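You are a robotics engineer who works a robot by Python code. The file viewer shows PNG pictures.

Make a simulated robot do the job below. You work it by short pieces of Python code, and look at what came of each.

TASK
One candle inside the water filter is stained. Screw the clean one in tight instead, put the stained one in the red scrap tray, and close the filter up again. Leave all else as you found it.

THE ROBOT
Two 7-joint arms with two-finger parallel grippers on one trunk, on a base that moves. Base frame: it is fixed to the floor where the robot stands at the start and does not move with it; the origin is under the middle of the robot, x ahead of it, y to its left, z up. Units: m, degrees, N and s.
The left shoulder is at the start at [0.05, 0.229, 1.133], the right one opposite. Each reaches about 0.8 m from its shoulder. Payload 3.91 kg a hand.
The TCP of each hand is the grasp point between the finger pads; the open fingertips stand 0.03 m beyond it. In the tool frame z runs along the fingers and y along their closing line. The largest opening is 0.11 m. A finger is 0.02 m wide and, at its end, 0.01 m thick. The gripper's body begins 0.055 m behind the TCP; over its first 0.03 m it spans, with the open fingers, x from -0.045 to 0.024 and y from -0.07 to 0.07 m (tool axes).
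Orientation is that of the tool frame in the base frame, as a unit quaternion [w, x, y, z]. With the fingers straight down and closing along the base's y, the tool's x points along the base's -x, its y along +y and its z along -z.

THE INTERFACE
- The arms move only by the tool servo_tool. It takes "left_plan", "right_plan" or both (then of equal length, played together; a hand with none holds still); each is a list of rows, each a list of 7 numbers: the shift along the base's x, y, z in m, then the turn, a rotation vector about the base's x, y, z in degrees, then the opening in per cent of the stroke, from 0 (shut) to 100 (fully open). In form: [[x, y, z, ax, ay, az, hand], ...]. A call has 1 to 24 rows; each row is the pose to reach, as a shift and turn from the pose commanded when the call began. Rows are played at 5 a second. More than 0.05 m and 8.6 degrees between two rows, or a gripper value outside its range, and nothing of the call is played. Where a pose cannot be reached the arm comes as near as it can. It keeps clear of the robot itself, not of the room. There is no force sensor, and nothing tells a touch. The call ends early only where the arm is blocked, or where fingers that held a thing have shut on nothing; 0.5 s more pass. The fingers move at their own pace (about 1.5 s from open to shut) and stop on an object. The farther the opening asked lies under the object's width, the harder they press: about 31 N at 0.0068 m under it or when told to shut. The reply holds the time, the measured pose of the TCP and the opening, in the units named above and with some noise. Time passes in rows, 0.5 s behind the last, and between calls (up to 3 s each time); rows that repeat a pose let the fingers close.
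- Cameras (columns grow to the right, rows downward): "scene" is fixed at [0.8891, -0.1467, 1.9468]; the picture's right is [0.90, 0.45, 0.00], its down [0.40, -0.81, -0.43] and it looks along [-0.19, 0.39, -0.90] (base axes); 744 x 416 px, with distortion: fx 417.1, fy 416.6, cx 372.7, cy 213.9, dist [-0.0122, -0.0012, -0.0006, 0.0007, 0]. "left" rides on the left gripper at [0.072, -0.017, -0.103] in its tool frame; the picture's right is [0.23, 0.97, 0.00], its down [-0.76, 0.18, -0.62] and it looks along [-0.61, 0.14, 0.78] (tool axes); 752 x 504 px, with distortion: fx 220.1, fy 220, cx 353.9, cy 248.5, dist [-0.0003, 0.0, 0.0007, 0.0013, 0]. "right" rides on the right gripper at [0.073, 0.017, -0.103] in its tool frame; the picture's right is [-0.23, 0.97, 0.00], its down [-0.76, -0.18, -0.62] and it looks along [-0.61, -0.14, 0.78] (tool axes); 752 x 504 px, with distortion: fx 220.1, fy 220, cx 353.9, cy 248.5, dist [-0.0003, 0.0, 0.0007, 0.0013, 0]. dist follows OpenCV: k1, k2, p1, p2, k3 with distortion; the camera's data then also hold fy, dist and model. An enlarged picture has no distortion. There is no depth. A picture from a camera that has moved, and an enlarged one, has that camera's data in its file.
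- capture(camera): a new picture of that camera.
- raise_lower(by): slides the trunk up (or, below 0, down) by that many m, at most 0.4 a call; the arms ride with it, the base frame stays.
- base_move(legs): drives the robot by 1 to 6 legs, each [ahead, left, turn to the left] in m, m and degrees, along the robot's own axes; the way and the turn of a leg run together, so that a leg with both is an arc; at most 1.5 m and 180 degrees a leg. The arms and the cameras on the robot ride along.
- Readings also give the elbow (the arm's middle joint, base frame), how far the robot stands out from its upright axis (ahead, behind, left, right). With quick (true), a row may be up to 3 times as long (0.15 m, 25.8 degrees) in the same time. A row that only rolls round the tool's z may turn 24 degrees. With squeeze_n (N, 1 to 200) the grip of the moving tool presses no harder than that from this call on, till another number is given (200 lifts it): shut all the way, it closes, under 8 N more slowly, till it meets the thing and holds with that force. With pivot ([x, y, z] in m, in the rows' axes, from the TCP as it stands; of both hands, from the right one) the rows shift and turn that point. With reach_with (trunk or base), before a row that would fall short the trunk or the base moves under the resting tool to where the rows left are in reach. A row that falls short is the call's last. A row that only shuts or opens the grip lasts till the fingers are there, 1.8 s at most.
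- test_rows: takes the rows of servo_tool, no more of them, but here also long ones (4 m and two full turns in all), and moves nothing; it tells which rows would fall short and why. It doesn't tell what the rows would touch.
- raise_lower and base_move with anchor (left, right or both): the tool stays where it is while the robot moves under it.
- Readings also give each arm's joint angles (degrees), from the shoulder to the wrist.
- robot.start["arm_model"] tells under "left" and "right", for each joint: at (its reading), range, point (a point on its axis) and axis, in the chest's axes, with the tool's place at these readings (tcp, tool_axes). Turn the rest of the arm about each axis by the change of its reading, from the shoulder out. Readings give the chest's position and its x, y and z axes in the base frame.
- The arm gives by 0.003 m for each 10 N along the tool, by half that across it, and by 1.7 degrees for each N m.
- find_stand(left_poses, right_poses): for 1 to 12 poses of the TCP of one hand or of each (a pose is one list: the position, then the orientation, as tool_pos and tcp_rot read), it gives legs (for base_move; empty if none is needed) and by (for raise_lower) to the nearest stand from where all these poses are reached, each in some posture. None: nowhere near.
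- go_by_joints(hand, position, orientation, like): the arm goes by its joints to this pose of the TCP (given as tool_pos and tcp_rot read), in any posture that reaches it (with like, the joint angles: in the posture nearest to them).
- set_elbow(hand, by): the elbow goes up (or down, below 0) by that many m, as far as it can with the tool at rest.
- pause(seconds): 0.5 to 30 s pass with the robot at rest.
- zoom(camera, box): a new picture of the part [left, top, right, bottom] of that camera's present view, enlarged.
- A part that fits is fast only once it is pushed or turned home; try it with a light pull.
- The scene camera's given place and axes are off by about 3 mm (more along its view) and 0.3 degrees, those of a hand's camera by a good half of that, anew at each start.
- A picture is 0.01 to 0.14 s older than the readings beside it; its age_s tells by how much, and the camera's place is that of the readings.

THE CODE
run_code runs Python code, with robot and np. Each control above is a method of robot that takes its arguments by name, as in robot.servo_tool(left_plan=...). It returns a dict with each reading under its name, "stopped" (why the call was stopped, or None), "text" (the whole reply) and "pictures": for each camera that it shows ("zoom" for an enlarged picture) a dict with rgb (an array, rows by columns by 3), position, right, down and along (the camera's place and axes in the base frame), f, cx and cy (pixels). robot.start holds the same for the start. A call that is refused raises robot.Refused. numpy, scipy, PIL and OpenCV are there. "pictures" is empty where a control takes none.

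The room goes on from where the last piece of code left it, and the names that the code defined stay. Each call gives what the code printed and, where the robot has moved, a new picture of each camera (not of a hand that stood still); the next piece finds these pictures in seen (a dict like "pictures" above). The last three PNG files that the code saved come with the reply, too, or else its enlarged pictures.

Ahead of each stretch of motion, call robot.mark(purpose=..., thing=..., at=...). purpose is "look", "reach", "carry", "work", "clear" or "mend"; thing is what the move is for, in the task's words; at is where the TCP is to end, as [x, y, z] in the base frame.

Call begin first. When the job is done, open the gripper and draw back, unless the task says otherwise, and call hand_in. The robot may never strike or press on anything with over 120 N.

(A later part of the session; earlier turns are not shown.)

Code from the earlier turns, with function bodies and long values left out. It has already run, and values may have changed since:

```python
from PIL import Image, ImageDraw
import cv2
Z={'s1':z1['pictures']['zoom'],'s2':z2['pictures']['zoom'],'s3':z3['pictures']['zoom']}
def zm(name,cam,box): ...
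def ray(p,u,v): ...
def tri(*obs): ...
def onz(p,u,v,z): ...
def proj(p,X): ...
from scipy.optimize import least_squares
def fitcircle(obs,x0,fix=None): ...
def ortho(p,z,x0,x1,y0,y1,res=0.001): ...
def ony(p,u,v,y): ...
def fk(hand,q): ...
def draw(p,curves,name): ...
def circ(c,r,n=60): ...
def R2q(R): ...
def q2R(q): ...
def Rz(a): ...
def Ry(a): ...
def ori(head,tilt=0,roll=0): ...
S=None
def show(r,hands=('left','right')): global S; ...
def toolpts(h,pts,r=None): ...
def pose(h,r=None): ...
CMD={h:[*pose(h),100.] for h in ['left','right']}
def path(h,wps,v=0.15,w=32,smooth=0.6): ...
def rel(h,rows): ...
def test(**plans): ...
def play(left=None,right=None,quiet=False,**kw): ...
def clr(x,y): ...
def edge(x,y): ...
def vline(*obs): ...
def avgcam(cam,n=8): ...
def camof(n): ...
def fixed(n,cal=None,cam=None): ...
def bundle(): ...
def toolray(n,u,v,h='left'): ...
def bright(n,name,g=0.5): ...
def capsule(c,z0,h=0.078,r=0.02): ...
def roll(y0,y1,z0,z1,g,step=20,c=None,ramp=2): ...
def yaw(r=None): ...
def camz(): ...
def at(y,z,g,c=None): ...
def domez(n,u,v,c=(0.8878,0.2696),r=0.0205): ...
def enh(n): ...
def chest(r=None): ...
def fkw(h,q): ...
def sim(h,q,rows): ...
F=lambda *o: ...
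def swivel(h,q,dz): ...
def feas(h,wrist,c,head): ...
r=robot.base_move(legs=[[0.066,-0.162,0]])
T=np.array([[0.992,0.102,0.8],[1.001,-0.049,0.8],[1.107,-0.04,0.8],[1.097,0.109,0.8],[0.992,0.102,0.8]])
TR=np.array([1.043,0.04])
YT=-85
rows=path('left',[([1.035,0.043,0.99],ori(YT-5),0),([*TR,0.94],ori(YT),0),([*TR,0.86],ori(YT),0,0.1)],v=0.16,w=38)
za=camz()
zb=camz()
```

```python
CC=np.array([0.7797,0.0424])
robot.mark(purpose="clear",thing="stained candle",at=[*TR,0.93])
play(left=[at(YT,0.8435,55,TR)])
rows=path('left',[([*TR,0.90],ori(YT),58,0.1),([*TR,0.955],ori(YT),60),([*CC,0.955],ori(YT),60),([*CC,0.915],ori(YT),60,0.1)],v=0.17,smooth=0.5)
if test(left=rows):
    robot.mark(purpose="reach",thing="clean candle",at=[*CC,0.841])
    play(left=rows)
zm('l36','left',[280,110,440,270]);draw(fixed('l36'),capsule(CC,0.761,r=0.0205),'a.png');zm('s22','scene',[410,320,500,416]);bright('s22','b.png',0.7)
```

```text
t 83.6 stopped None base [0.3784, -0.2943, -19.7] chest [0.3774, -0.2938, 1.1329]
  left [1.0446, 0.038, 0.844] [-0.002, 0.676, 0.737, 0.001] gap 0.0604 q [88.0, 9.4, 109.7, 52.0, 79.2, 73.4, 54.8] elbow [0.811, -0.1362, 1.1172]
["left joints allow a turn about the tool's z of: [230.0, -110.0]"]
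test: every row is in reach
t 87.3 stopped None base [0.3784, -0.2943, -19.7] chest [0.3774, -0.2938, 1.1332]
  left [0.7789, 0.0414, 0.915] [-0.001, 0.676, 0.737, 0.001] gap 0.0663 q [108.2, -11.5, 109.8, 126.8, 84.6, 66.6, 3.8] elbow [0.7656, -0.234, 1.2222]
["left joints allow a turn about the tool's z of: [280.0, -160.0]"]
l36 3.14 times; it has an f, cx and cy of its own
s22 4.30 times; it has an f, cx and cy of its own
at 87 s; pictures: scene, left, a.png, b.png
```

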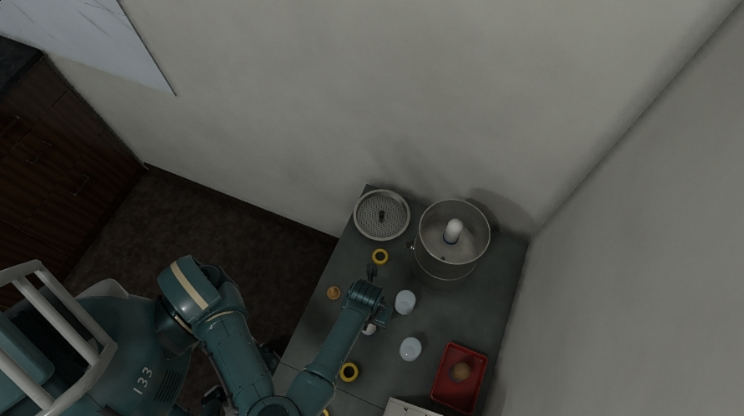

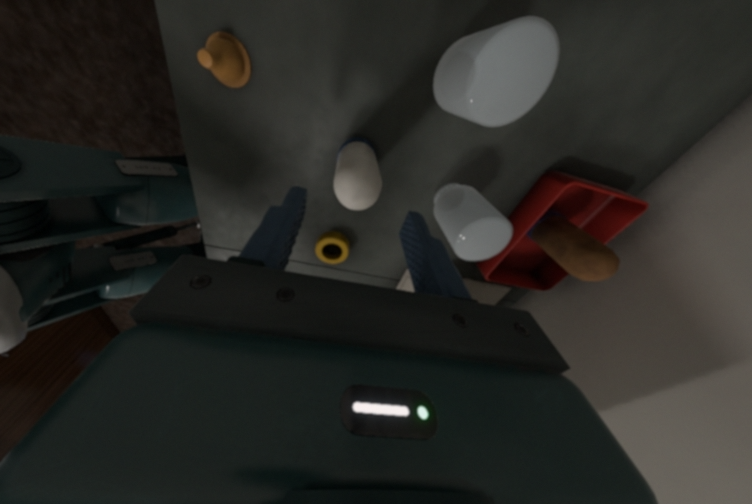

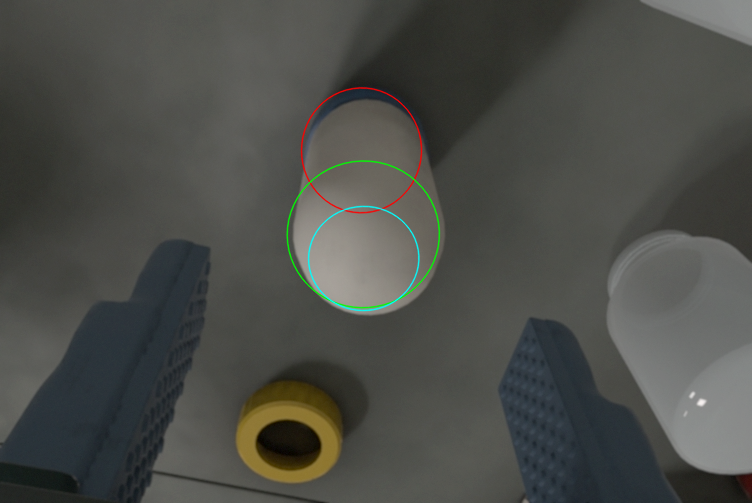

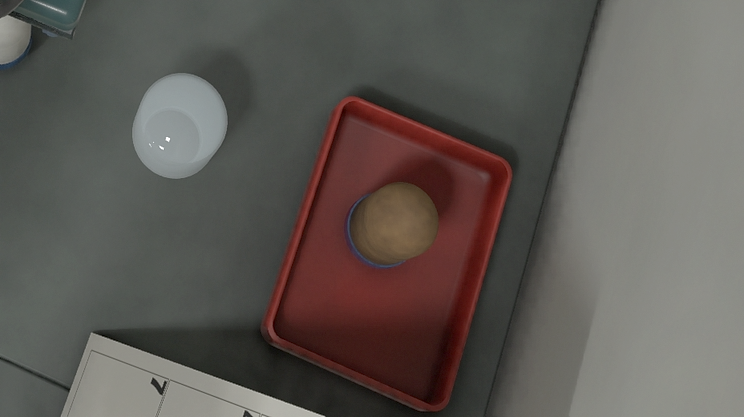

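```python
def tcpc():
    return (camz()-pose('left')[1]@np.array([0.072,-0.017,-0.103])).round(4)
t=tcpc();print(t,CMD['left'][0])
c1=onz(fixed('l36'),368.5,236,0.839);c2=onz(fixed('l36'),366,150,0.761);print(c1,c2)
CC=(c1[:2]+c2[:2])/2+(CMD['left'][0]-t)[:2];print(CC)
play(left=path('left',[([*CC,0.89],ori(YT),55),([*CC,0.841],ori(YT),50)],v=0.08,smooth=0.4));print(tcpc())
zm('l37','left',[280,140,440,280]);bright('l37','a.png',0.7)
```

```text
[0.779  0.0422 0.9161] [0.7797 0.0424 0.915 ]
[0.7809 0.0436 0.839 ] [0.7811 0.044  0.761 ]
[0.7817 0.044 ]
t 89.1 stopped None base [0.3784, -0.2943, -19.7] chest [0.3774, -0.2938, 1.1332]
  left [0.7812, 0.0431, 0.8418] [-0.002, 0.676, 0.737, 0.001] gap 0.0565 q [99.6, -7.5, 118.7, 122.8, 97.0, 61.7, 0.4] elbow [0.7836, -0.2222, 1.1737]
["left joints allow a turn about the tool's z of: [180.0, -170.0]"]
[0.7813 0.0431 0.8418]
l37 3.59 times; it has an f, cx and cy of its own
at 89 s; pictures: scene, left, a.png
```

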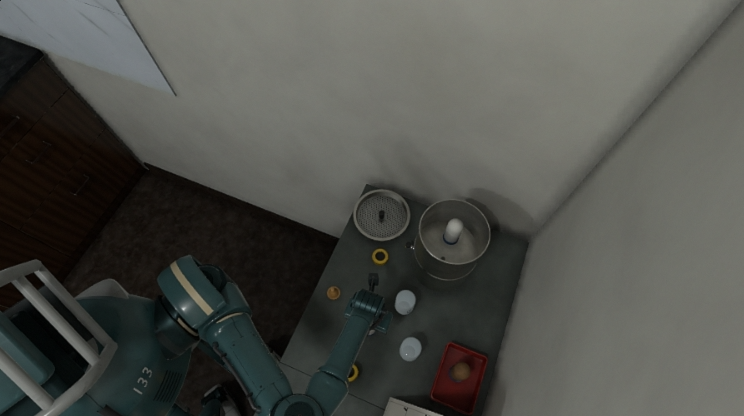

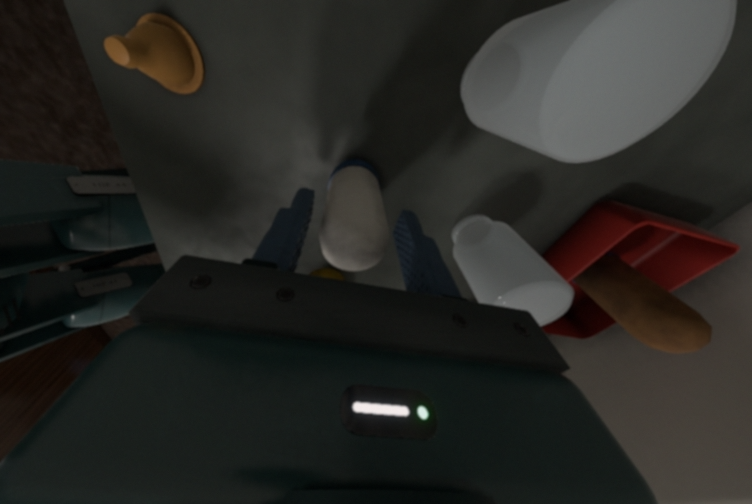

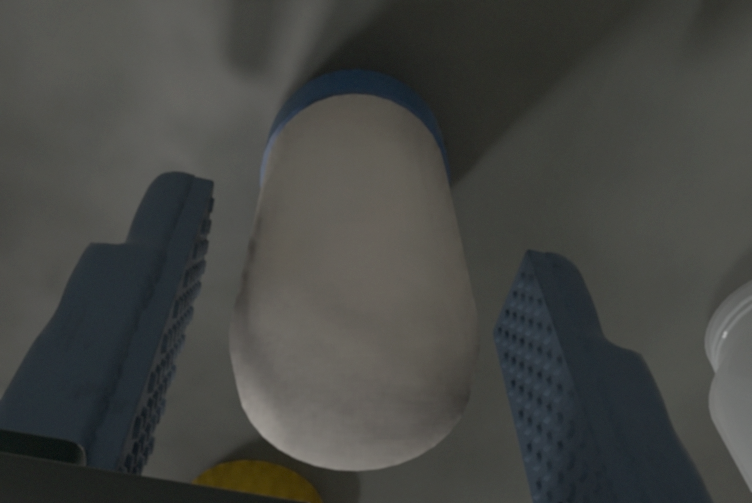

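```python
CC=CC+[-0.0011,-0.0016]
play(left=[at(YT,0.841,46,CC),at(YT,0.841,0,CC)]);print(tcpc())
zm('l38','left',[280,140,440,280]);bright('l38','a.png',0.7)
CS=np.array([0.8882,0.2698]);YC=45
rows=path('left',[([*CC,0.87],ori(YT),0,0.1),([*CC,0.96],ori(YT+18),0),([0.815,0.13,1.13],ori(YT+65),0),([*CS,1.13],ori(YC-25),0),([*CS,1.04],ori(YC),0,0.12),([*CS,1.0],ori(YC),0,0.08)],v=0.17,w=40,smooth=0.5)
o=sim('left',S['left_joint angles'],rows);print(o[-1],min(a[0][1] for a in o),min(a[1][1] for a in o))
print([ (round(np.hypot(*(p[:2]-[0.885,0.3045])),3),round(p[2]-0.081,3)) for p,_,_ in rows])
print(sim('left',o[-1][0],roll(YC,YC-330,0.975,0.975,0))[-1]);test(left=rows)
```

```text
t 89.7 stopped None base [0.3784, -0.2943, -19.7] chest [0.3774, -0.2938, 1.1332]
  left [0.7808, 0.0414, 0.8417] [-0.002, 0.676, 0.737, 0.001] gap 0.0401 q [99.6, -7.8, 118.8, 123.1, 97.2, 61.6, 0.3] elbow [0.7817, -0.2256, 1.1752]
["left joints allow a turn about the tool's z of: [180.0, -170.0]"]
[0.7804 0.0415 0.8429]
l38 3.59 times; it has an f, cx and cy of its own
(array([103.4,  30.5,  89.9,  65.6,  76.7,  88.6, 148.9]), array([ 0.797, -0.017,  1.193])) -12.1 -0.238
[(np.float64(0.282), np.float64(0.764)), (np.float64(0.282), np.float64(0.777)), (np.float64(0.282), np.float64(0.801)), (np.float64(0.282), np.float64(0.832)), (np.float64(0.28), np.float64(0.864)), (np.float64(0.271), np.float64(0.895)), (np.float64(0.257), np.float64(0.924)), (np.float64(0.241), np.float64(0.953)), (np.float64(0.225), np.float64(0.982)), (np.float64(0.209), np.float64(1.01)), (np.float64(0.191), np.float64(1.034)), (np.float64(0.167), np.float64(1.047)), (np.float64(0.137), np.float64(1.049)), (np.float64(0.106), np.float64(1.049)), (np.float64(0.076), np.float64(1.049)), (np.float64(0.051), np.float64(1.045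)), (np.float64(0.038), np.float64(1.033)), (np.float64(0.035), np.float64(1.011)), (np.float64(0.035), np.float64(0.988)), (np.float64(0.035), np.float64(0.966)), (np.float64(0.035), np.float64(0.947)), (np.float64(0.035), np.float64(0.932)), (np.float64(0.035), np.float64(0.922)), (np.float64(0.035), np.float64(0.919))]
(array([ 130.7,   37.4,  117.2,   66.4,   33.2,   64.3, -166.2]), array([0.745, 0.032, 1.28 ]))
test: every row is in reach
at 90 s; pictures: scene, left, a.png
```

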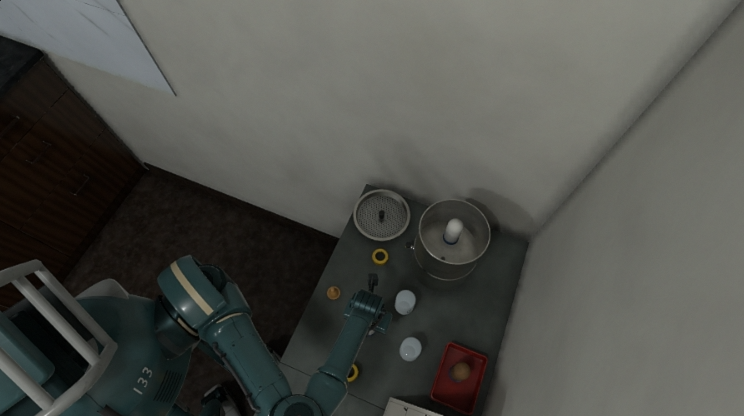

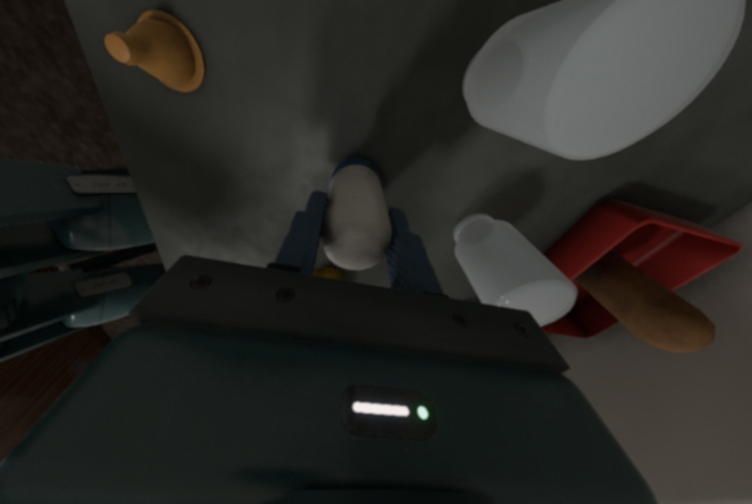

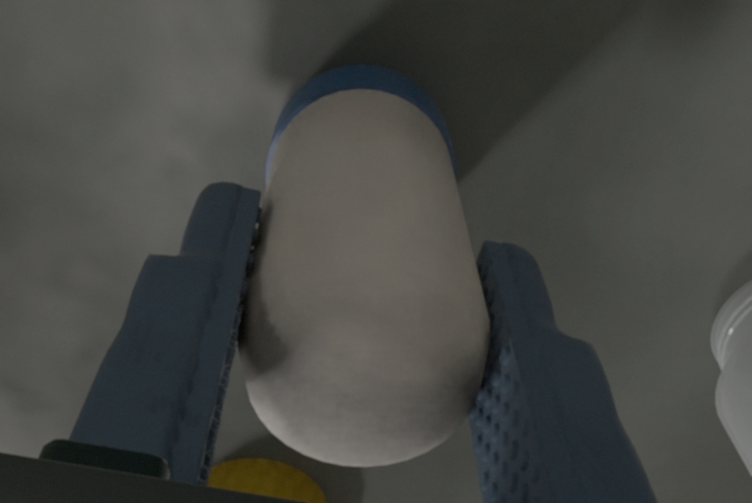

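```python
YC=50
rows=path('left',[([*CC,0.87],ori(YT),0,0.1),([*CC,0.96],ori(YT+20),0),([0.815,0.13,1.13],ori(YT+67),0),([*CS,1.13],ori(YC-28),0),([*CS,1.04],ori(YC),0,0.12),([*CS,1.0],ori(YC),0,0.08)],v=0.17,w=40,smooth=0.5)
print(len(rows))
if test(left=rows):
    robot.mark(purpose="carry",thing="clean candle",at=[*CS,0.974])
    play(left=rows);print(tcpc())
zm('l39','left',[280,140,440,280]);zm('s23','scene',[405,190,505,280]);zm('l40','left',[200,60,640,350])
STUD=np.array([0.888,0.2697,0.898])
draw(fixed('l40'),[(circ([0.885,0.3045,1.0095],0.0866),(255,0,0)),(circ(STUD,0.006),(0,255,0))]+capsule([0.8826,0.3395],0.887,r=0.0205),'a.png');bright('s23','b.png',0.7);bright('l39','c.png',0.7)
```

```text
24
test: every row is in reach
t 94.8 stopped None base [0.3784, -0.2943, -19.7] chest [0.3783, -0.2928, 1.1321]
  left [0.8889, 0.2703, 1.0018] [-0.001, -0.421, 0.907, -0.002] gap 0.0401 q [102.7, 30.6, 89.0, 65.4, 77.8, 89.8, 153.7] elbow [0.7992, -0.0153, 1.1903]
["left joints allow a turn about the tool's z of: [360.0, -10.0]"]
[0.8887 0.268  1.0012]
l39 3.59 times; it has an f, cx and cy of its own
s23 4.62 times; it has an f, cx and cy of its own
l40 1.71 times; it has an f, cx and cy of its own
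at 95 s; pictures: scene, left, a.png, b.png, c.png
```

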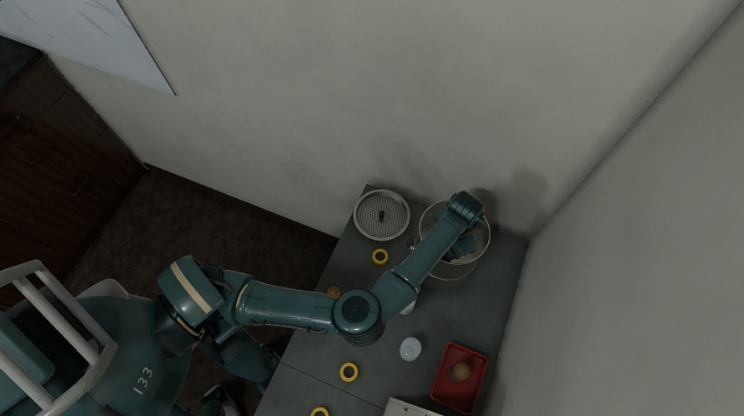

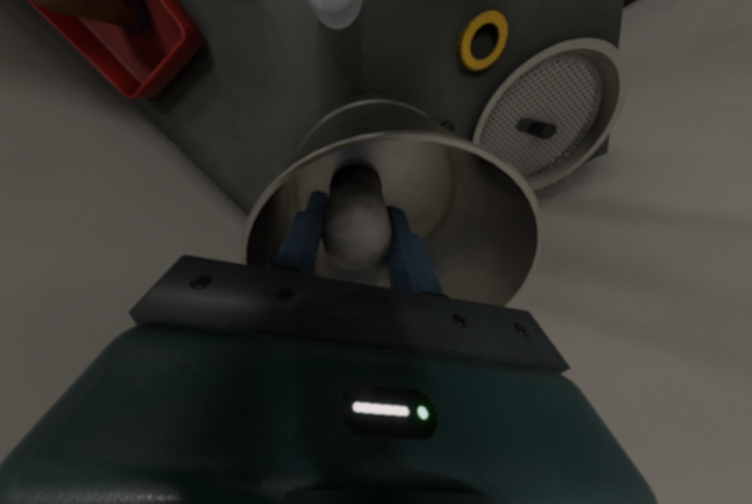

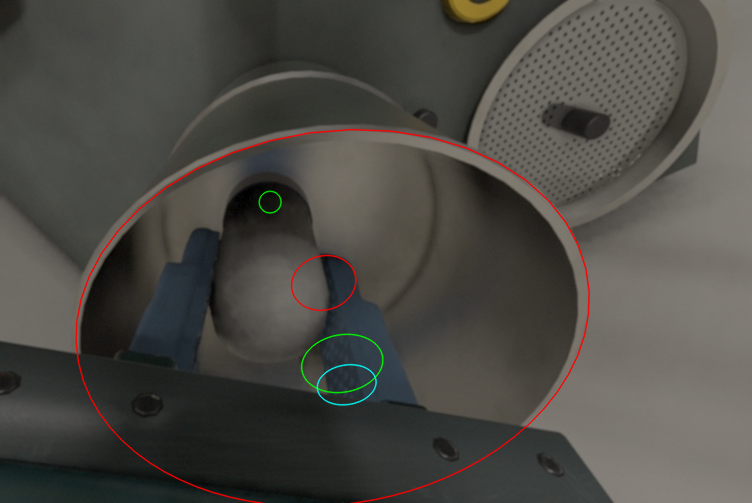

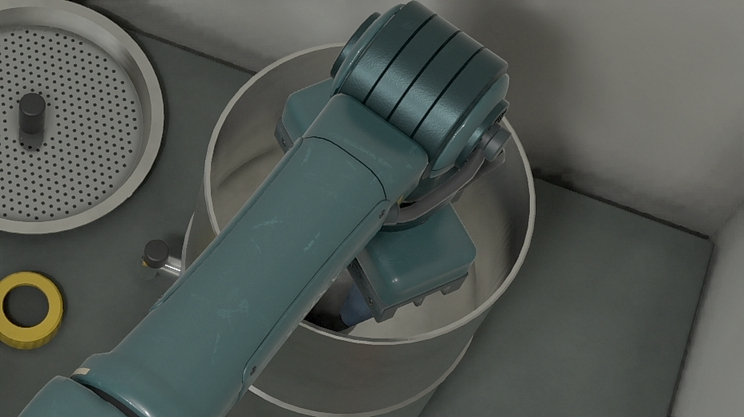

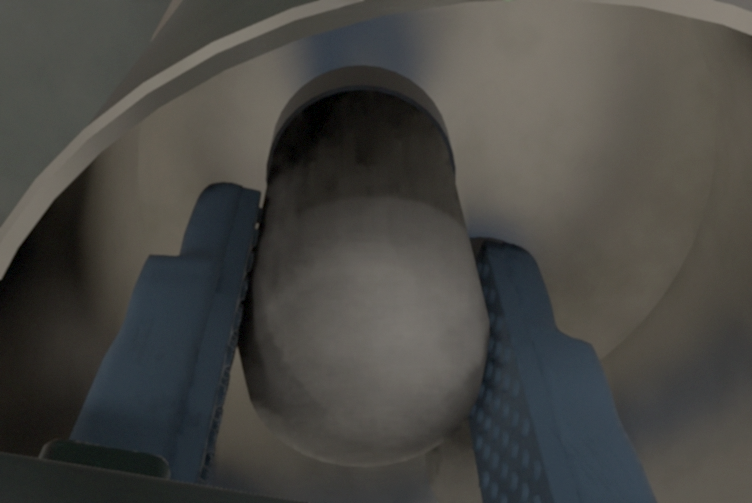

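```python
def rimrel(n,zr=1.0095):
    p=fixed(n);g=cv2.GaussianBlur(p['rgb'].astype(np.float32).mean(2),(0,0),1.0);H,W=g.shape;pts=[]
    for a in np.radians(np.arange(0,360,2.)):
        rr=np.arange(0.0845,0.090,0.0001);X=np.stack([0.885+rr*np.cos(a),0.3045+rr*np.sin(a),0*rr+zr],1)
        if ((X-p['position'])@p['along']).min()<0.02: continue
        uv=proj(p,X).astype(np.float32)
        if uv.min()<2 or uv[:,0].max()>W-3 or uv[:,1].max()>min(H-3,330): continue
        v=cv2.remap(g,uv[None,:,0],uv[None,:,1],cv2.INTER_LINEAR)[0];d=v[4:]-v[:-4];i=d.argmin()
        if d[i]<-1.5 and 0<i<len(d)-1: pts.append(X[i+2,:2])
    return np.array(pts)
def axis_in(n,u,v):
    p=fixed(n);return onz(p,u,v,p['position'][2]-0.1835)[:2]
def fit(P):
    s=least_squares(lambda c:np.hypot(*(P-c).T)-0.0868,[0,0.035],loss='soft_l1',f_scale=0.0003);return s.x.round(4),len(P),np.median(abs(s.fun)).round(4)
old=[rimrel(n)-axis_in(n,362,160) for n in ['l20','l21','l24','l26','l28','l23']]
for n,P in zip(['l20','l21','l24','l26','l28','l23'],old): print(n,fit(P))
print('old',fit(np.vstack(old)))
p=fixed('l39');A=axis_in('l39',362,160);print(A)
print('new',fit(rimrel('l39')-A),fit(rimrel('l40')-A))
```

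```text
l20 (array([-0.0017,  0.0331]), 20, np.float64(0.0))
l21 (array([-0.0033,  0.0333]), 8, np.float64(0.0))
l24 (array([-0.0023,  0.034 ]), 9, np.float64(0.0))
l26 (array([-0.0021,  0.0339]), 8, np.float64(0.0))
l28 (array([-0.0019,  0.0331]), 20, np.float64(0.0))
l23 (array([-0.0022,  0.0332]), 20, np.float64(0.0))
old (array([-0.0016,  0.0332]), 85, np.float64(0.0001))
[0.8887 0.269 ]
new (array([-0.0031,  0.0343]), 14, np.float64(0.0)) (array([-0.0028,  0.0343]), 61, np.float64(0.0002))
at 95 s; pictures: none, as the robot has not moved
```

```python
CS=np.array([0.8875,0.2705])
play(left=path('left',[([*CS,0.988],ori(YC),0,0.04),([*CS,0.972],ori(YC),0,0.016)],smooth=0.3));print(tcpc(),yaw())
zm('l41','left',[280,140,440,280]);bright('l41','a.png');print(domez('l41',362,466))
```

```text
t 97.0 stopped None base [0.3784, -0.2943, -19.7] chest [0.3783, -0.2925, 1.1319]
  left [0.8879, 0.2689, 0.9712] [-0.002, -0.424, 0.905, 0.0] gap 0.0401 q [100.6, 30.6, 92.8, 66.5, 78.2, 86.3, 153.8] elbow [0.8039, -0.016, 1.1807]
["left joints allow a turn about the tool's z of: [360.0, -20.0]"]
[0.8872 0.2696 0.9717] 50.21
l41 3.59 times; it has an f, cx and cy of its own
0.9677
at 97 s; pictures: scene, left, a.png
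```

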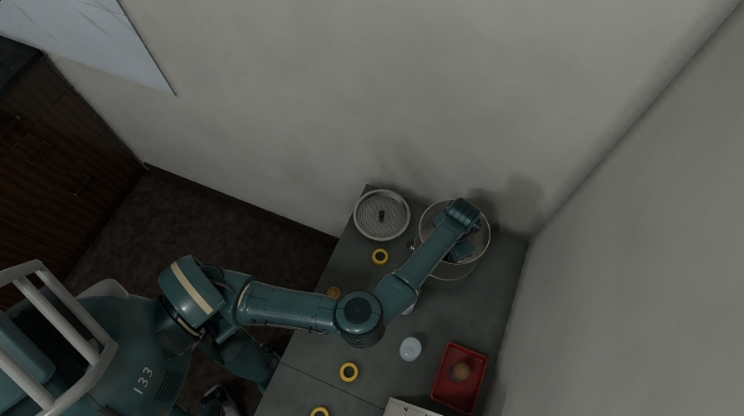

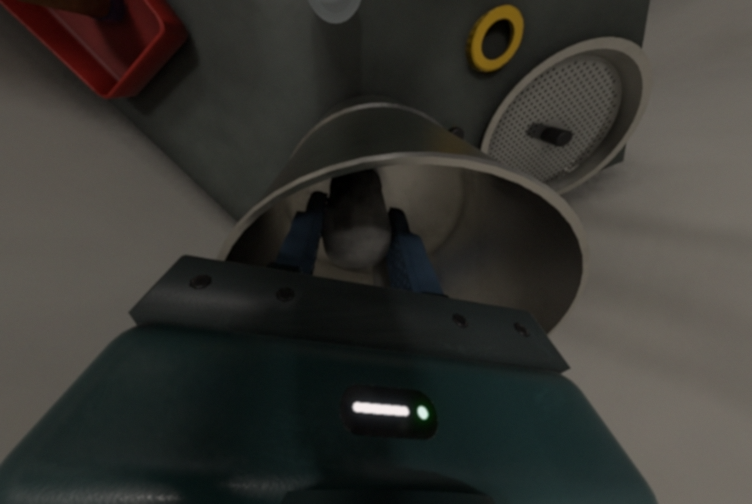

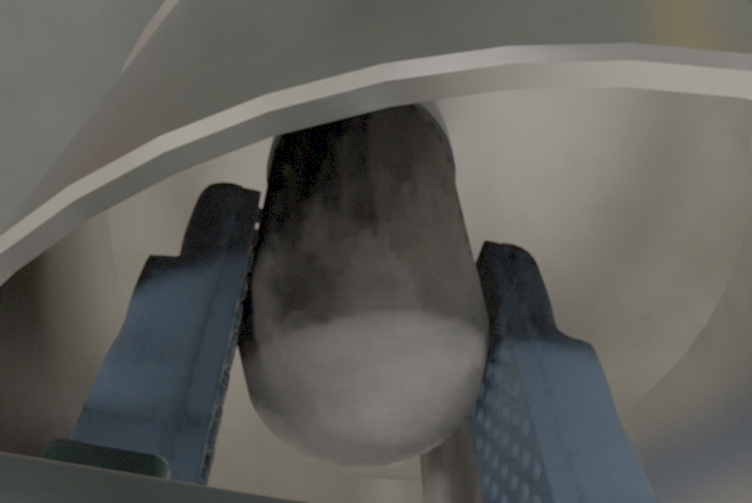

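```python
robot.mark(purpose="work",thing="clean candle",at=[*CS,0.967])
CS=np.array([0.8877,0.2707])
play(left=[at(YC,0.9705,0),at(YC,0.9693,0)]);print(tcpc(),yaw())
zm('l42','left',[280,140,440,280]);bright('l42','a.png');print(domez('l42',362,466))
rows=roll(YC,YC-330,0.9693,0.9673,0,step=17)
if test(left=rows):
    play(left=rows);print(tcpc(),yaw())
zm('l43','left',[280,140,440,280]);bright('l43','b.png');print(domez('l43',362,466))
```

```text
t 97.4 stopped None base [0.3784, -0.2943, -19.7] chest [0.378, -0.293, 1.132]
  left [0.8879, 0.2689, 0.9711] [-0.002, -0.424, 0.905, 0.0] gap 0.0401 q [100.5, 30.7, 92.9, 66.3, 78.3, 86.3, 153.8] elbow [0.7993, -0.0169, 1.1771]
["left joints allow a turn about the tool's z of: [360.0, -20.0]"]
[0.8872 0.2696 0.9717] 50.21
l42 3.59 times; it has an f, cx and cy of its own
0.9677
test: every row is in reach
t 102.2 stopped None base [0.3784, -0.2943, -19.7] chest [0.3778, -0.2931, 1.1324]
  left [0.8877, 0.2684, 0.9698] [-0.001, -0.642, 0.767, -0.001] gap 0.0401 q [129.9, 37.6, 117.4, 66.4, 33.9, 64.2, -161.7] elbow [0.7489, 0.0329, 1.2777]
["left joints allow a turn about the tool's z of: [50.0, -350.0]"]
[0.8866 0.2699 0.9706] 79.86
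l43 3.59 times; it has an f, cx and cy of its own
0.9672
at 102 s; pictures: scene, left, a.png, b.png
```

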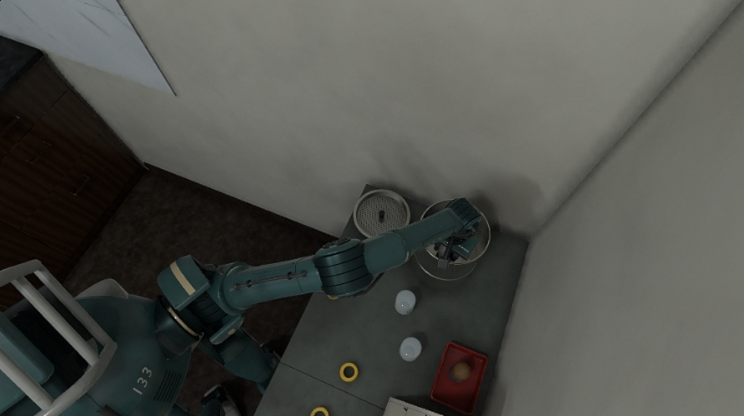

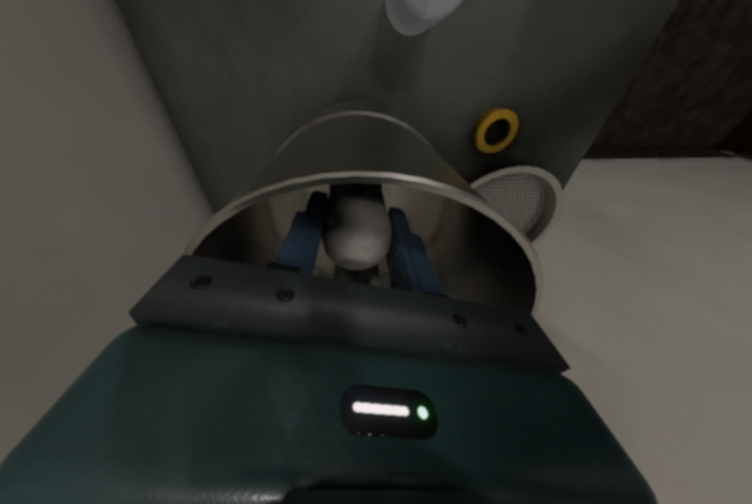

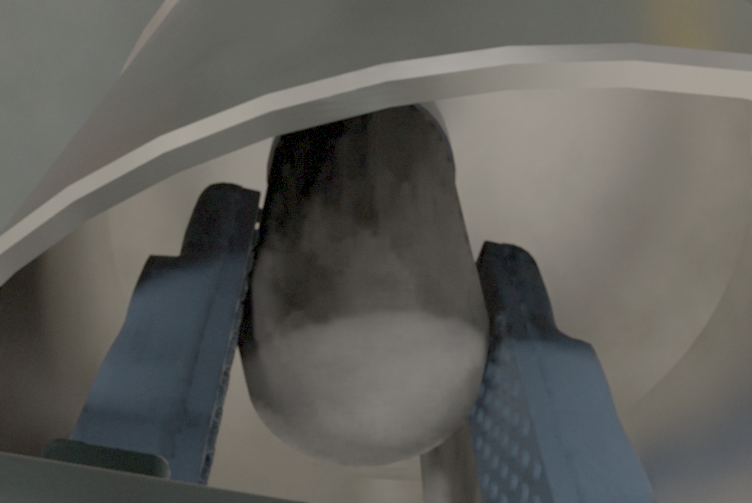

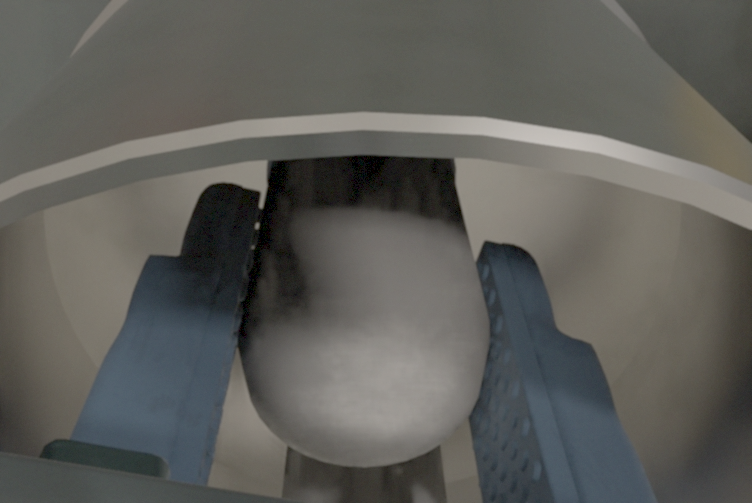

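```python
YD=YC-330
play(left=[at(YD,0.970,0),at(YD,0.9725,0),at(YD,0.9735,0)]);print(tcpc(),yaw())
zm('l44','left',[280,140,440,280]);bright('l44','a.png')
```

```text
t 102.8 stopped None base [0.3784, -0.2943, -19.7] chest [0.3787, -0.2923, 1.1321]
  left [0.8876, 0.2684, 0.9699] [-0.002, -0.643, 0.766, -0.001] gap 0.0401 q [130.2, 37.4, 117.2, 66.7, 33.9, 64.2, -161.7] elbow [0.746, 0.0302, 1.2758]
["left joints allow a turn about the tool's z of: [50.0, -350.0]"]
[0.8885 0.269  0.9713] 80.02
l44 3.59 times; it has an f, cx and cy of its own
at 103 s; pictures: scene, a.png
```

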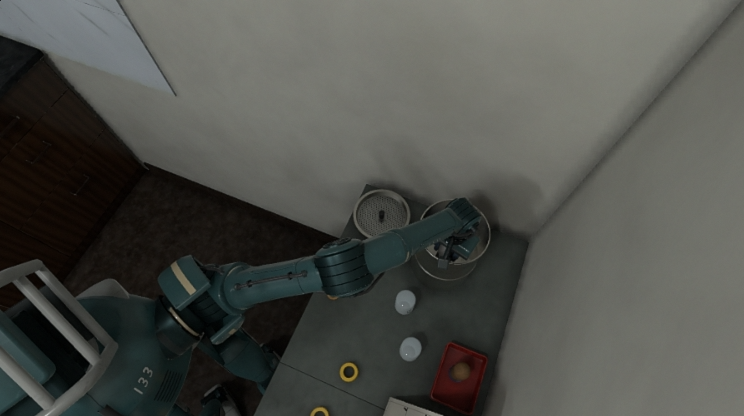

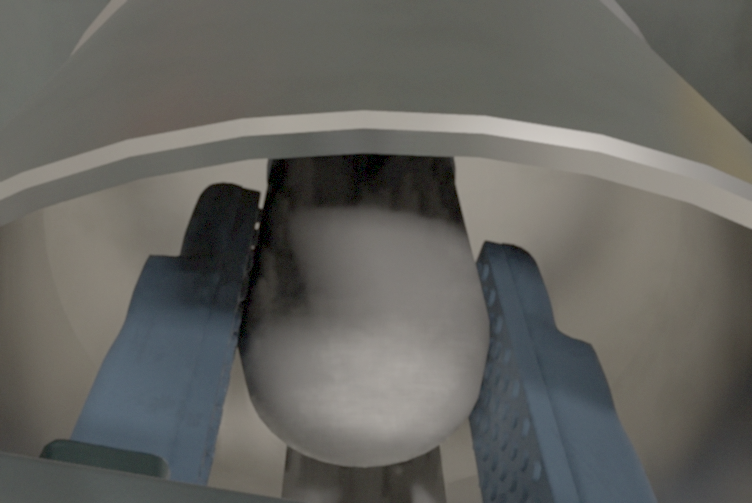

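```python
CS=np.array([0.8877,0.2703])
def windback(zfrom,z0,y_from=None,y_to=None,tag='w'):
    y_from=YD if y_from is None else y_from;y_to=YC if y_to is None else y_to
    rows=[at(y_from,zfrom,0),at(y_from,zfrom,46)]+roll(y_from,y_to,zfrom,z0,46,step=22)
    assert test(left=rows)
    play(left=rows);print(tcpc(),yaw());assert not S['stopped']
windback(0.970,0.970)
zm('l45','left',[280,140,440,280]);bright('l45','a.png')
rows=[at(YC,0.970,0)]+roll(YC,YD,0.970,0.9678,0,step=18)
if test(left=rows):
    play(left=rows);print(tcpc(),yaw())
zm('l46','left',[280,140,440,280]);bright('l46','b.png')
```

```text
test: every row is in reach
t 107.3 stopped None base [0.3784, -0.2943, -19.7] chest [0.3782, -0.2929, 1.1323]
  left [0.8865, 0.2683, 0.9697] [0.0, -0.425, 0.905, 0.001] gap 0.0506 q [99.5, 30.3, 92.3, 67.1, 79.6, 86.7, 153.2] elbow [0.8014, -0.0204, 1.1735]
["left joints allow a turn about the tool's z of: [360.0, -20.0]"]
[0.8866 0.2693 0.9719] 50.31
l45 3.59 times; it has an f, cx and cy of its own
test: every row is in reach
t 112.3 stopped None base [0.3784, -0.2943, -19.7] chest [0.378, -0.2931, 1.1324]
  left [0.8876, 0.2698, 0.9691] [0.0, -0.643, 0.766, 0.0] gap 0.04 q [128.6, 36.8, 116.5, 66.9, 36.2, 64.4, -162.7] elbow [0.7505, 0.0246, 1.2757]
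["left joints allow a turn about the tool's z of: [50.0, -350.0]"]
[0.8877 0.2682 0.9696] 80.02
l46 3.59 times; it has an f, cx and cy of its own
at 112 s; pictures: scene, a.png, b.png
```

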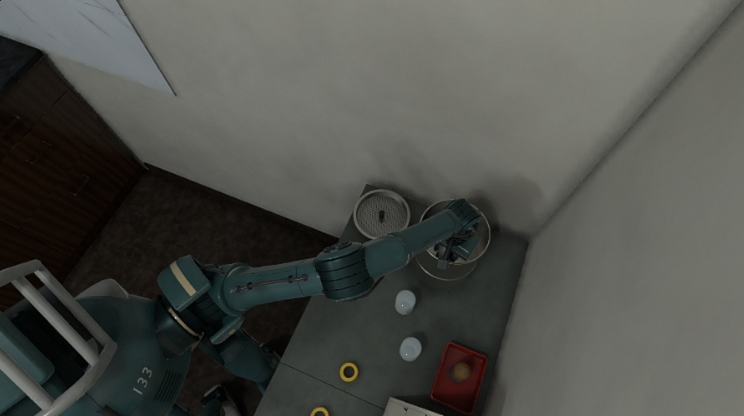

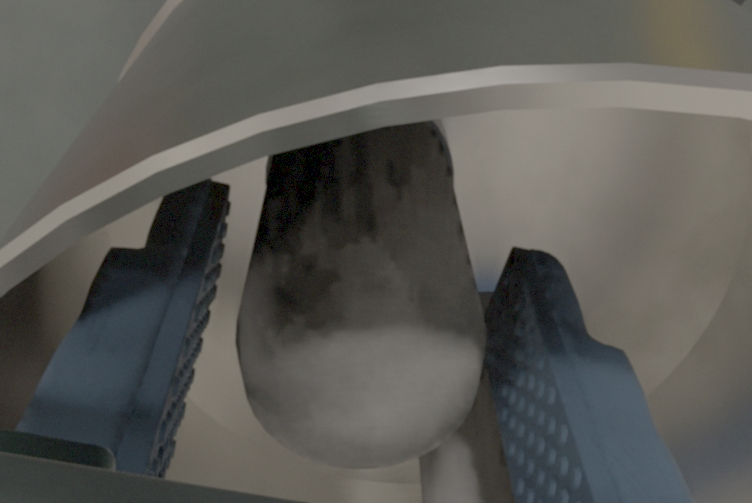

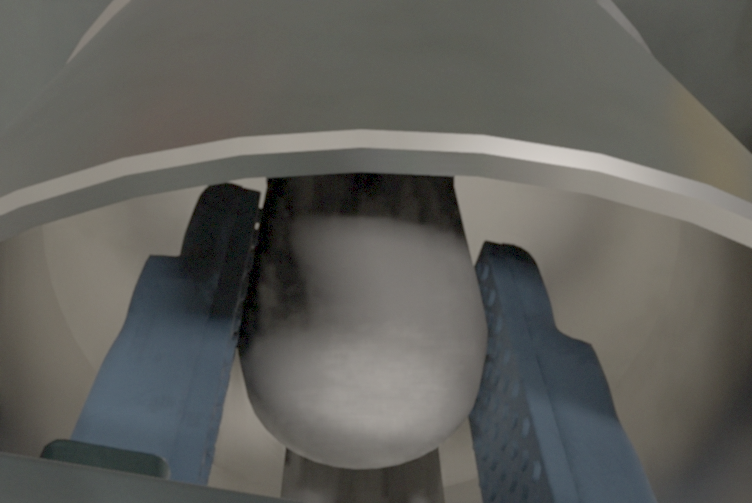

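```python
def lag(y): return round((yaw()-y+180)%360-180,2)
windback(0.9685,0.969)
zm('l47','left',[280,140,440,280]);bright('l47','a.png')
ycur=YC;zc=0.969;first=True
for d in [130,70,70,60]:
    rows=([at(ycur,zc,0)] if first else [])+roll(ycur,ycur-d,zc,zc-0.0021*d/360,0,step=15,ramp=1);first=False
    play(left=rows);ycur-=d;zc-=0.0021*d/360
    print('turned',YC-ycur,'lag',lag(ycur),tcpc())
    if S['stopped'] or lag(ycur)>0.7: break
zm('l48','left',[280,140,440,280]);bright('l48','b.png')
```

```text
test: every row is in reach
t 116.6 stopped None base [0.3784, -0.2943, -19.7] chest [0.3782, -0.2929, 1.1324]
  left [0.8882, 0.2682, 0.9699] [-0.002, -0.424, 0.905, 0.0] gap 0.0508 q [99.1, 30.5, 92.2, 66.5, 79.9, 87.0, 153.5] elbow [0.7993, -0.0158, 1.1697]
["left joints allow a turn about the tool's z of: [360.0, -20.0]"]
[0.8877 0.2689 0.9693] 50.21
l47 3.59 times; it has an f, cx and cy of its own
t 119.4 stopped None base [0.3784, -0.2943, -19.7] chest [0.3783, -0.2925, 1.1319]
  left [0.8881, 0.2695, 0.9691] [-0.001, 0.642, 0.766, 0.003] gap 0.0398 q [106.8, 31.0, 98.5, 67.0, 69.8, 79.9, 24.9] elbow [0.7942, -0.0105, 1.206]
["left joints allow a turn about the tool's z of: [250.0, -150.0]"]
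turned 130 lag 0.07 [0.8881 0.271  0.9692]
t 120.9 stopped None base [0.3784, -0.2943, -19.7] chest [0.3783, -0.2927, 1.1319]
  left [0.8891, 0.2689, 0.969] [0.001, 0.966, 0.257, 0.003] gap 0.0398 q [112.3, 32.1, 103.1, 66.8, 62.3, 75.6, -43.4] elbow [0.7853, -0.0059, 1.2222]
["left joints allow a turn about the tool's z of: [180.0, -220.0]"]
turned 200 lag -0.2 [0.8894 0.27   0.9691]
t 122.4 stopped None base [0.3784, -0.2943, -19.7] chest [0.3783, -0.2927, 1.1324]
  left [0.8887, 0.2689, 0.968] [0.002, 0.939, -0.343, 0.002] gap 0.0398 q [120.1, 34.1, 109.7, 66.6, 50.3, 69.9, -109.0] elbow [0.7716, 0.0062, 1.2506]
["left joints allow a turn about the tool's z of: [110.0, -290.0]"]
turned 270 lag -0.13 [0.8888 0.2698 0.9686]
t 123.7 stopped None base [0.3784, -0.2943, -19.7] chest [0.3781, -0.2929, 1.1323]
  left [0.8882, 0.2688, 0.9677] [-0.002, -0.642, 0.766, -0.001] gap 0.0398 q [127.8, 36.9, 116.1, 66.4, 37.1, 65.1, -163.1] elbow [0.7535, 0.0271, 1.2702]
["left joints allow a turn about the tool's z of: [50.0, -350.0]"]
turned 330 lag -0.07 [0.8882 0.2682 0.9691]
l48 3.59 times; it has an f, cx and cy of its own
at 124 s; pictures: scene, a.png, b.png
```

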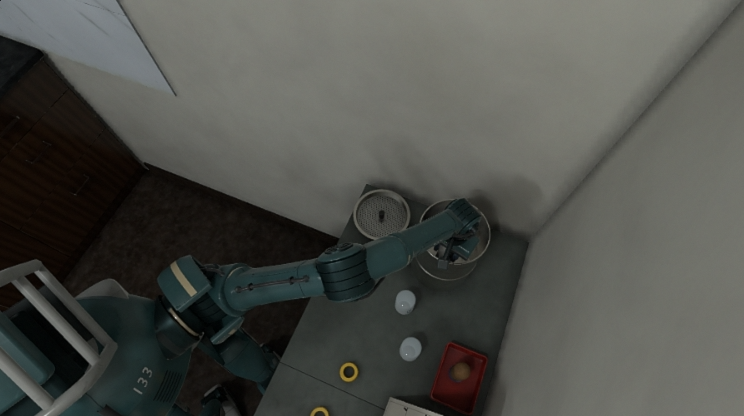

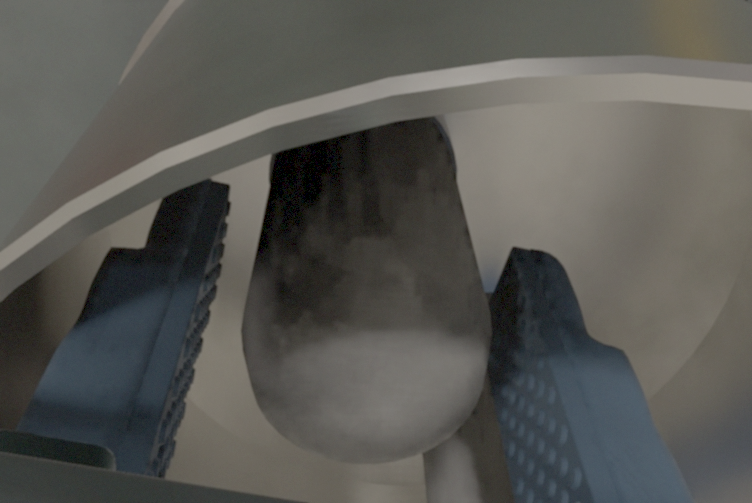

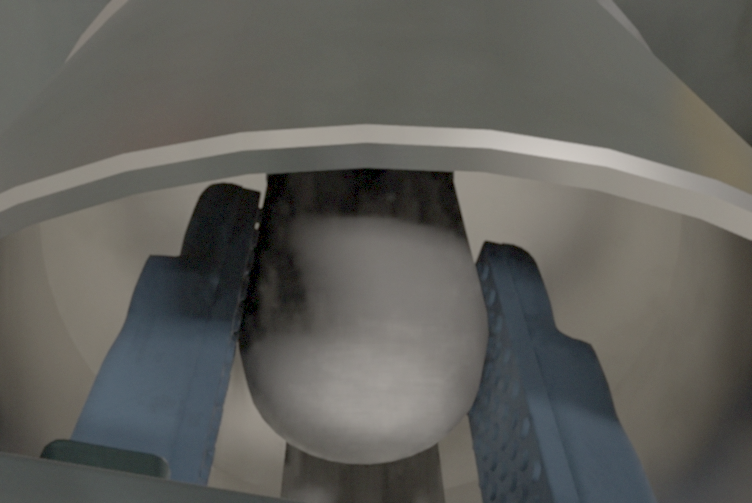

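```python
YE=-30
windback(0.968,0.968,y_to=YE)
zm('l49','left',[280,140,440,280]);bright('l49','a.png')
ycur=YE;zc=0.968;first=True
for d in [60,40,30,30,30,30]:
    rows=([at(ycur,zc,0)] if first else [])+roll(ycur,ycur-d,zc,zc-0.0021*d/360,0,step=11,ramp=1);first=False
    play(left=rows);ycur-=d;zc-=0.0021*d/360
    print('turned',YE-ycur,'lag',lag(ycur),tcpc())
    zm('l50_%d'%(YE-ycur),'left',[280,140,440,280])
    if S['stopped'] or lag(ycur)>0.6: break
bright('l50_%d'%(YE-ycur),'b.png');zm('s24','scene',[405,190,505,280]);Image.fromarray(((Z['s24']['rgb'].astype(int)+Z['s11']['rgb'])//2).astype(np.uint8)).save('c.png')
```

```text
test: every row is in reach
t 127.4 stopped None base [0.3784, -0.2943, -19.7] chest [0.3782, -0.2929, 1.1323]
  left [0.8882, 0.2685, 0.9682] [-0.001, 0.255, 0.967, 0.0] gap 0.0511 q [102.7, 30.7, 95.5, 66.7, 75.0, 83.6, 74.4] elbow [0.799, -0.0168, 1.1872]
["left joints allow a turn about the tool's z of: [300.0, -100.0]"]
[0.8871 0.2692 0.9687] -29.55
l49 3.59 times; it has an f, cx and cy of its own
t 129.8 stopped None base [0.3784, -0.2943, -19.7] chest [0.3782, -0.2929, 1.1319]
  left [0.8883, 0.2692, 0.9677] [-0.001, 0.707, 0.708, 0.001] gap 0.0394 q [107.4, 31.2, 99.3, 66.8, 68.8, 79.4, 15.3] elbow [0.7907, -0.0121, 1.2095]
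["left joints allow a turn about the tool's z of: [240.0, -160.0]"]
turned 60 lag 0.08 [0.8887 0.2696 0.969 ]
l50_60 3.59 times; it has an f, cx and cy of its own
t 131.2 stopped None base [0.3784, -0.2943, -19.7] chest [0.3782, -0.2929, 1.1319]
  left [0.8881, 0.2681, 0.9679] [-0.001, 0.9, 0.436, 0.002] gap 0.04 q [110.3, 31.6, 101.7, 66.9, 64.8, 77.0, -22.2] elbow [0.7872, -0.0116, 1.2184]
["left joints allow a turn about the tool's z of: [200.0, -200.0]"]
turned 100 lag 1.7 [0.889  0.2698 0.9693]
l50_100 3.59 times; it has an f, cx and cy of its own
s24 4.62 times; it has an f, cx and cy of its own
at 131 s; pictures: scene, left, a.png, b.png, c.png
```

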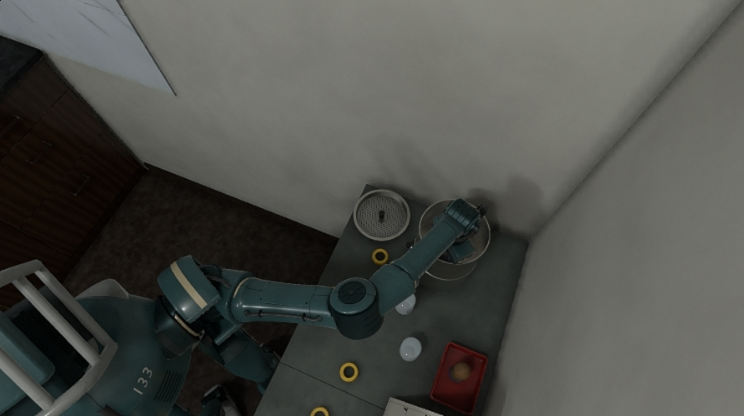

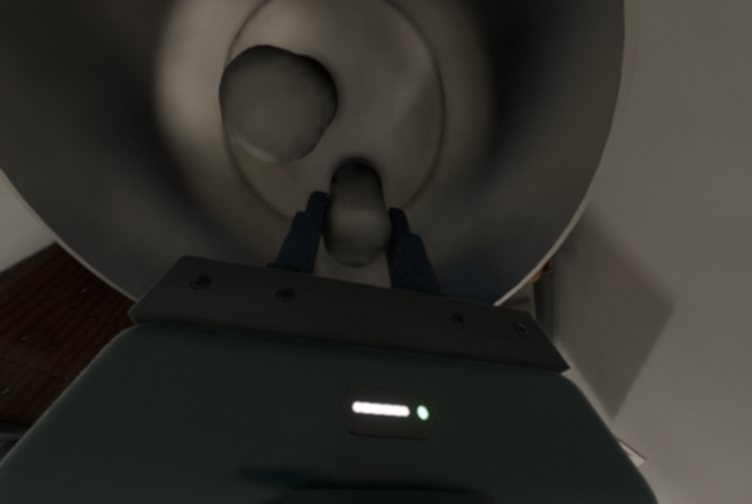

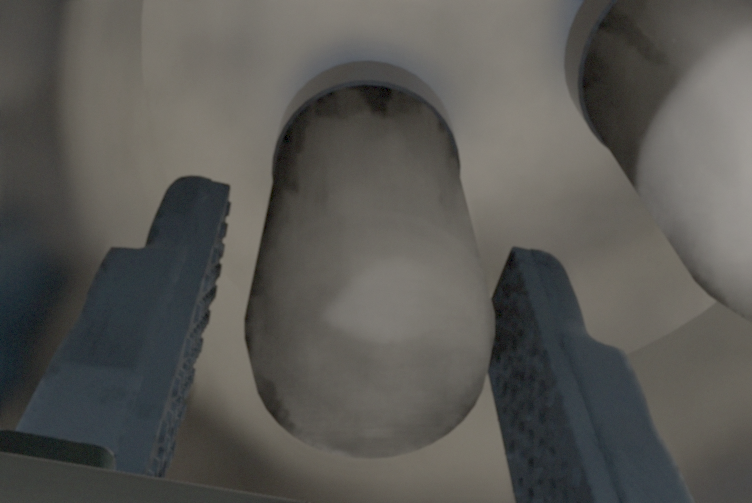

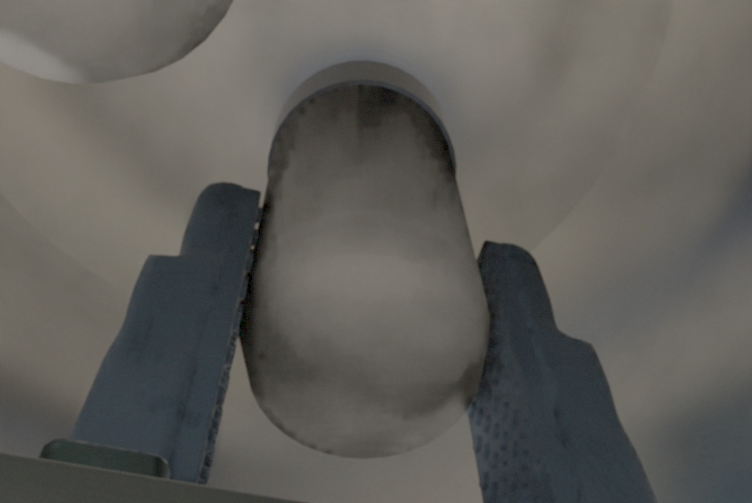

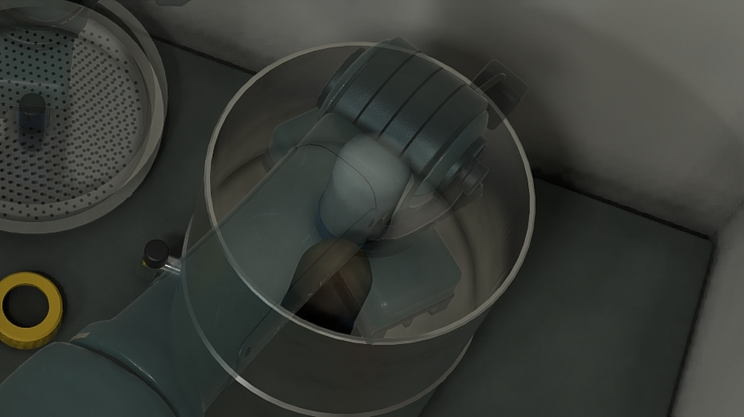

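```python
play(left=roll(ycur,ycur-12,zc,zc,0,step=4,ramp=1));ycur-=12
print('lag',lag(ycur),tcpc())
zm('l51','left',[280,140,440,280]);zm('s25','scene',[405,190,505,280])
bright('l51','a.png')
Image.fromarray(np.hstack([enh(n) for n in ['l49','l50_60','l50_100','l51']])).save('b.png')
Image.fromarray(((Z['s25']['rgb'].astype(int)+Z['s11']['rgb'])//2).astype(np.uint8)).save('c.png')
```

```text
t 132.4 stopped None base [0.3784, -0.2943, -19.7] chest [0.3779, -0.293, 1.1319]
  left [0.8874, 0.2685, 0.9672] [0.0, 0.942, 0.335, 0.001] gap 0.04 q [111.4, 31.7, 102.6, 67.2, 63.2, 76.1, -34.5] elbow [0.7854, -0.0075, 1.2221]
["left joints allow a turn about the tool's z of: [180.0, -210.0]"]
lag 1.15 [0.887  0.2703 0.969 ]
l51 3.59 times; it has an f, cx and cy of its own
s25 4.62 times; it has an f, cx and cy of its own
at 132 s; pictures: scene, left, a.png, b.png, c.png
```

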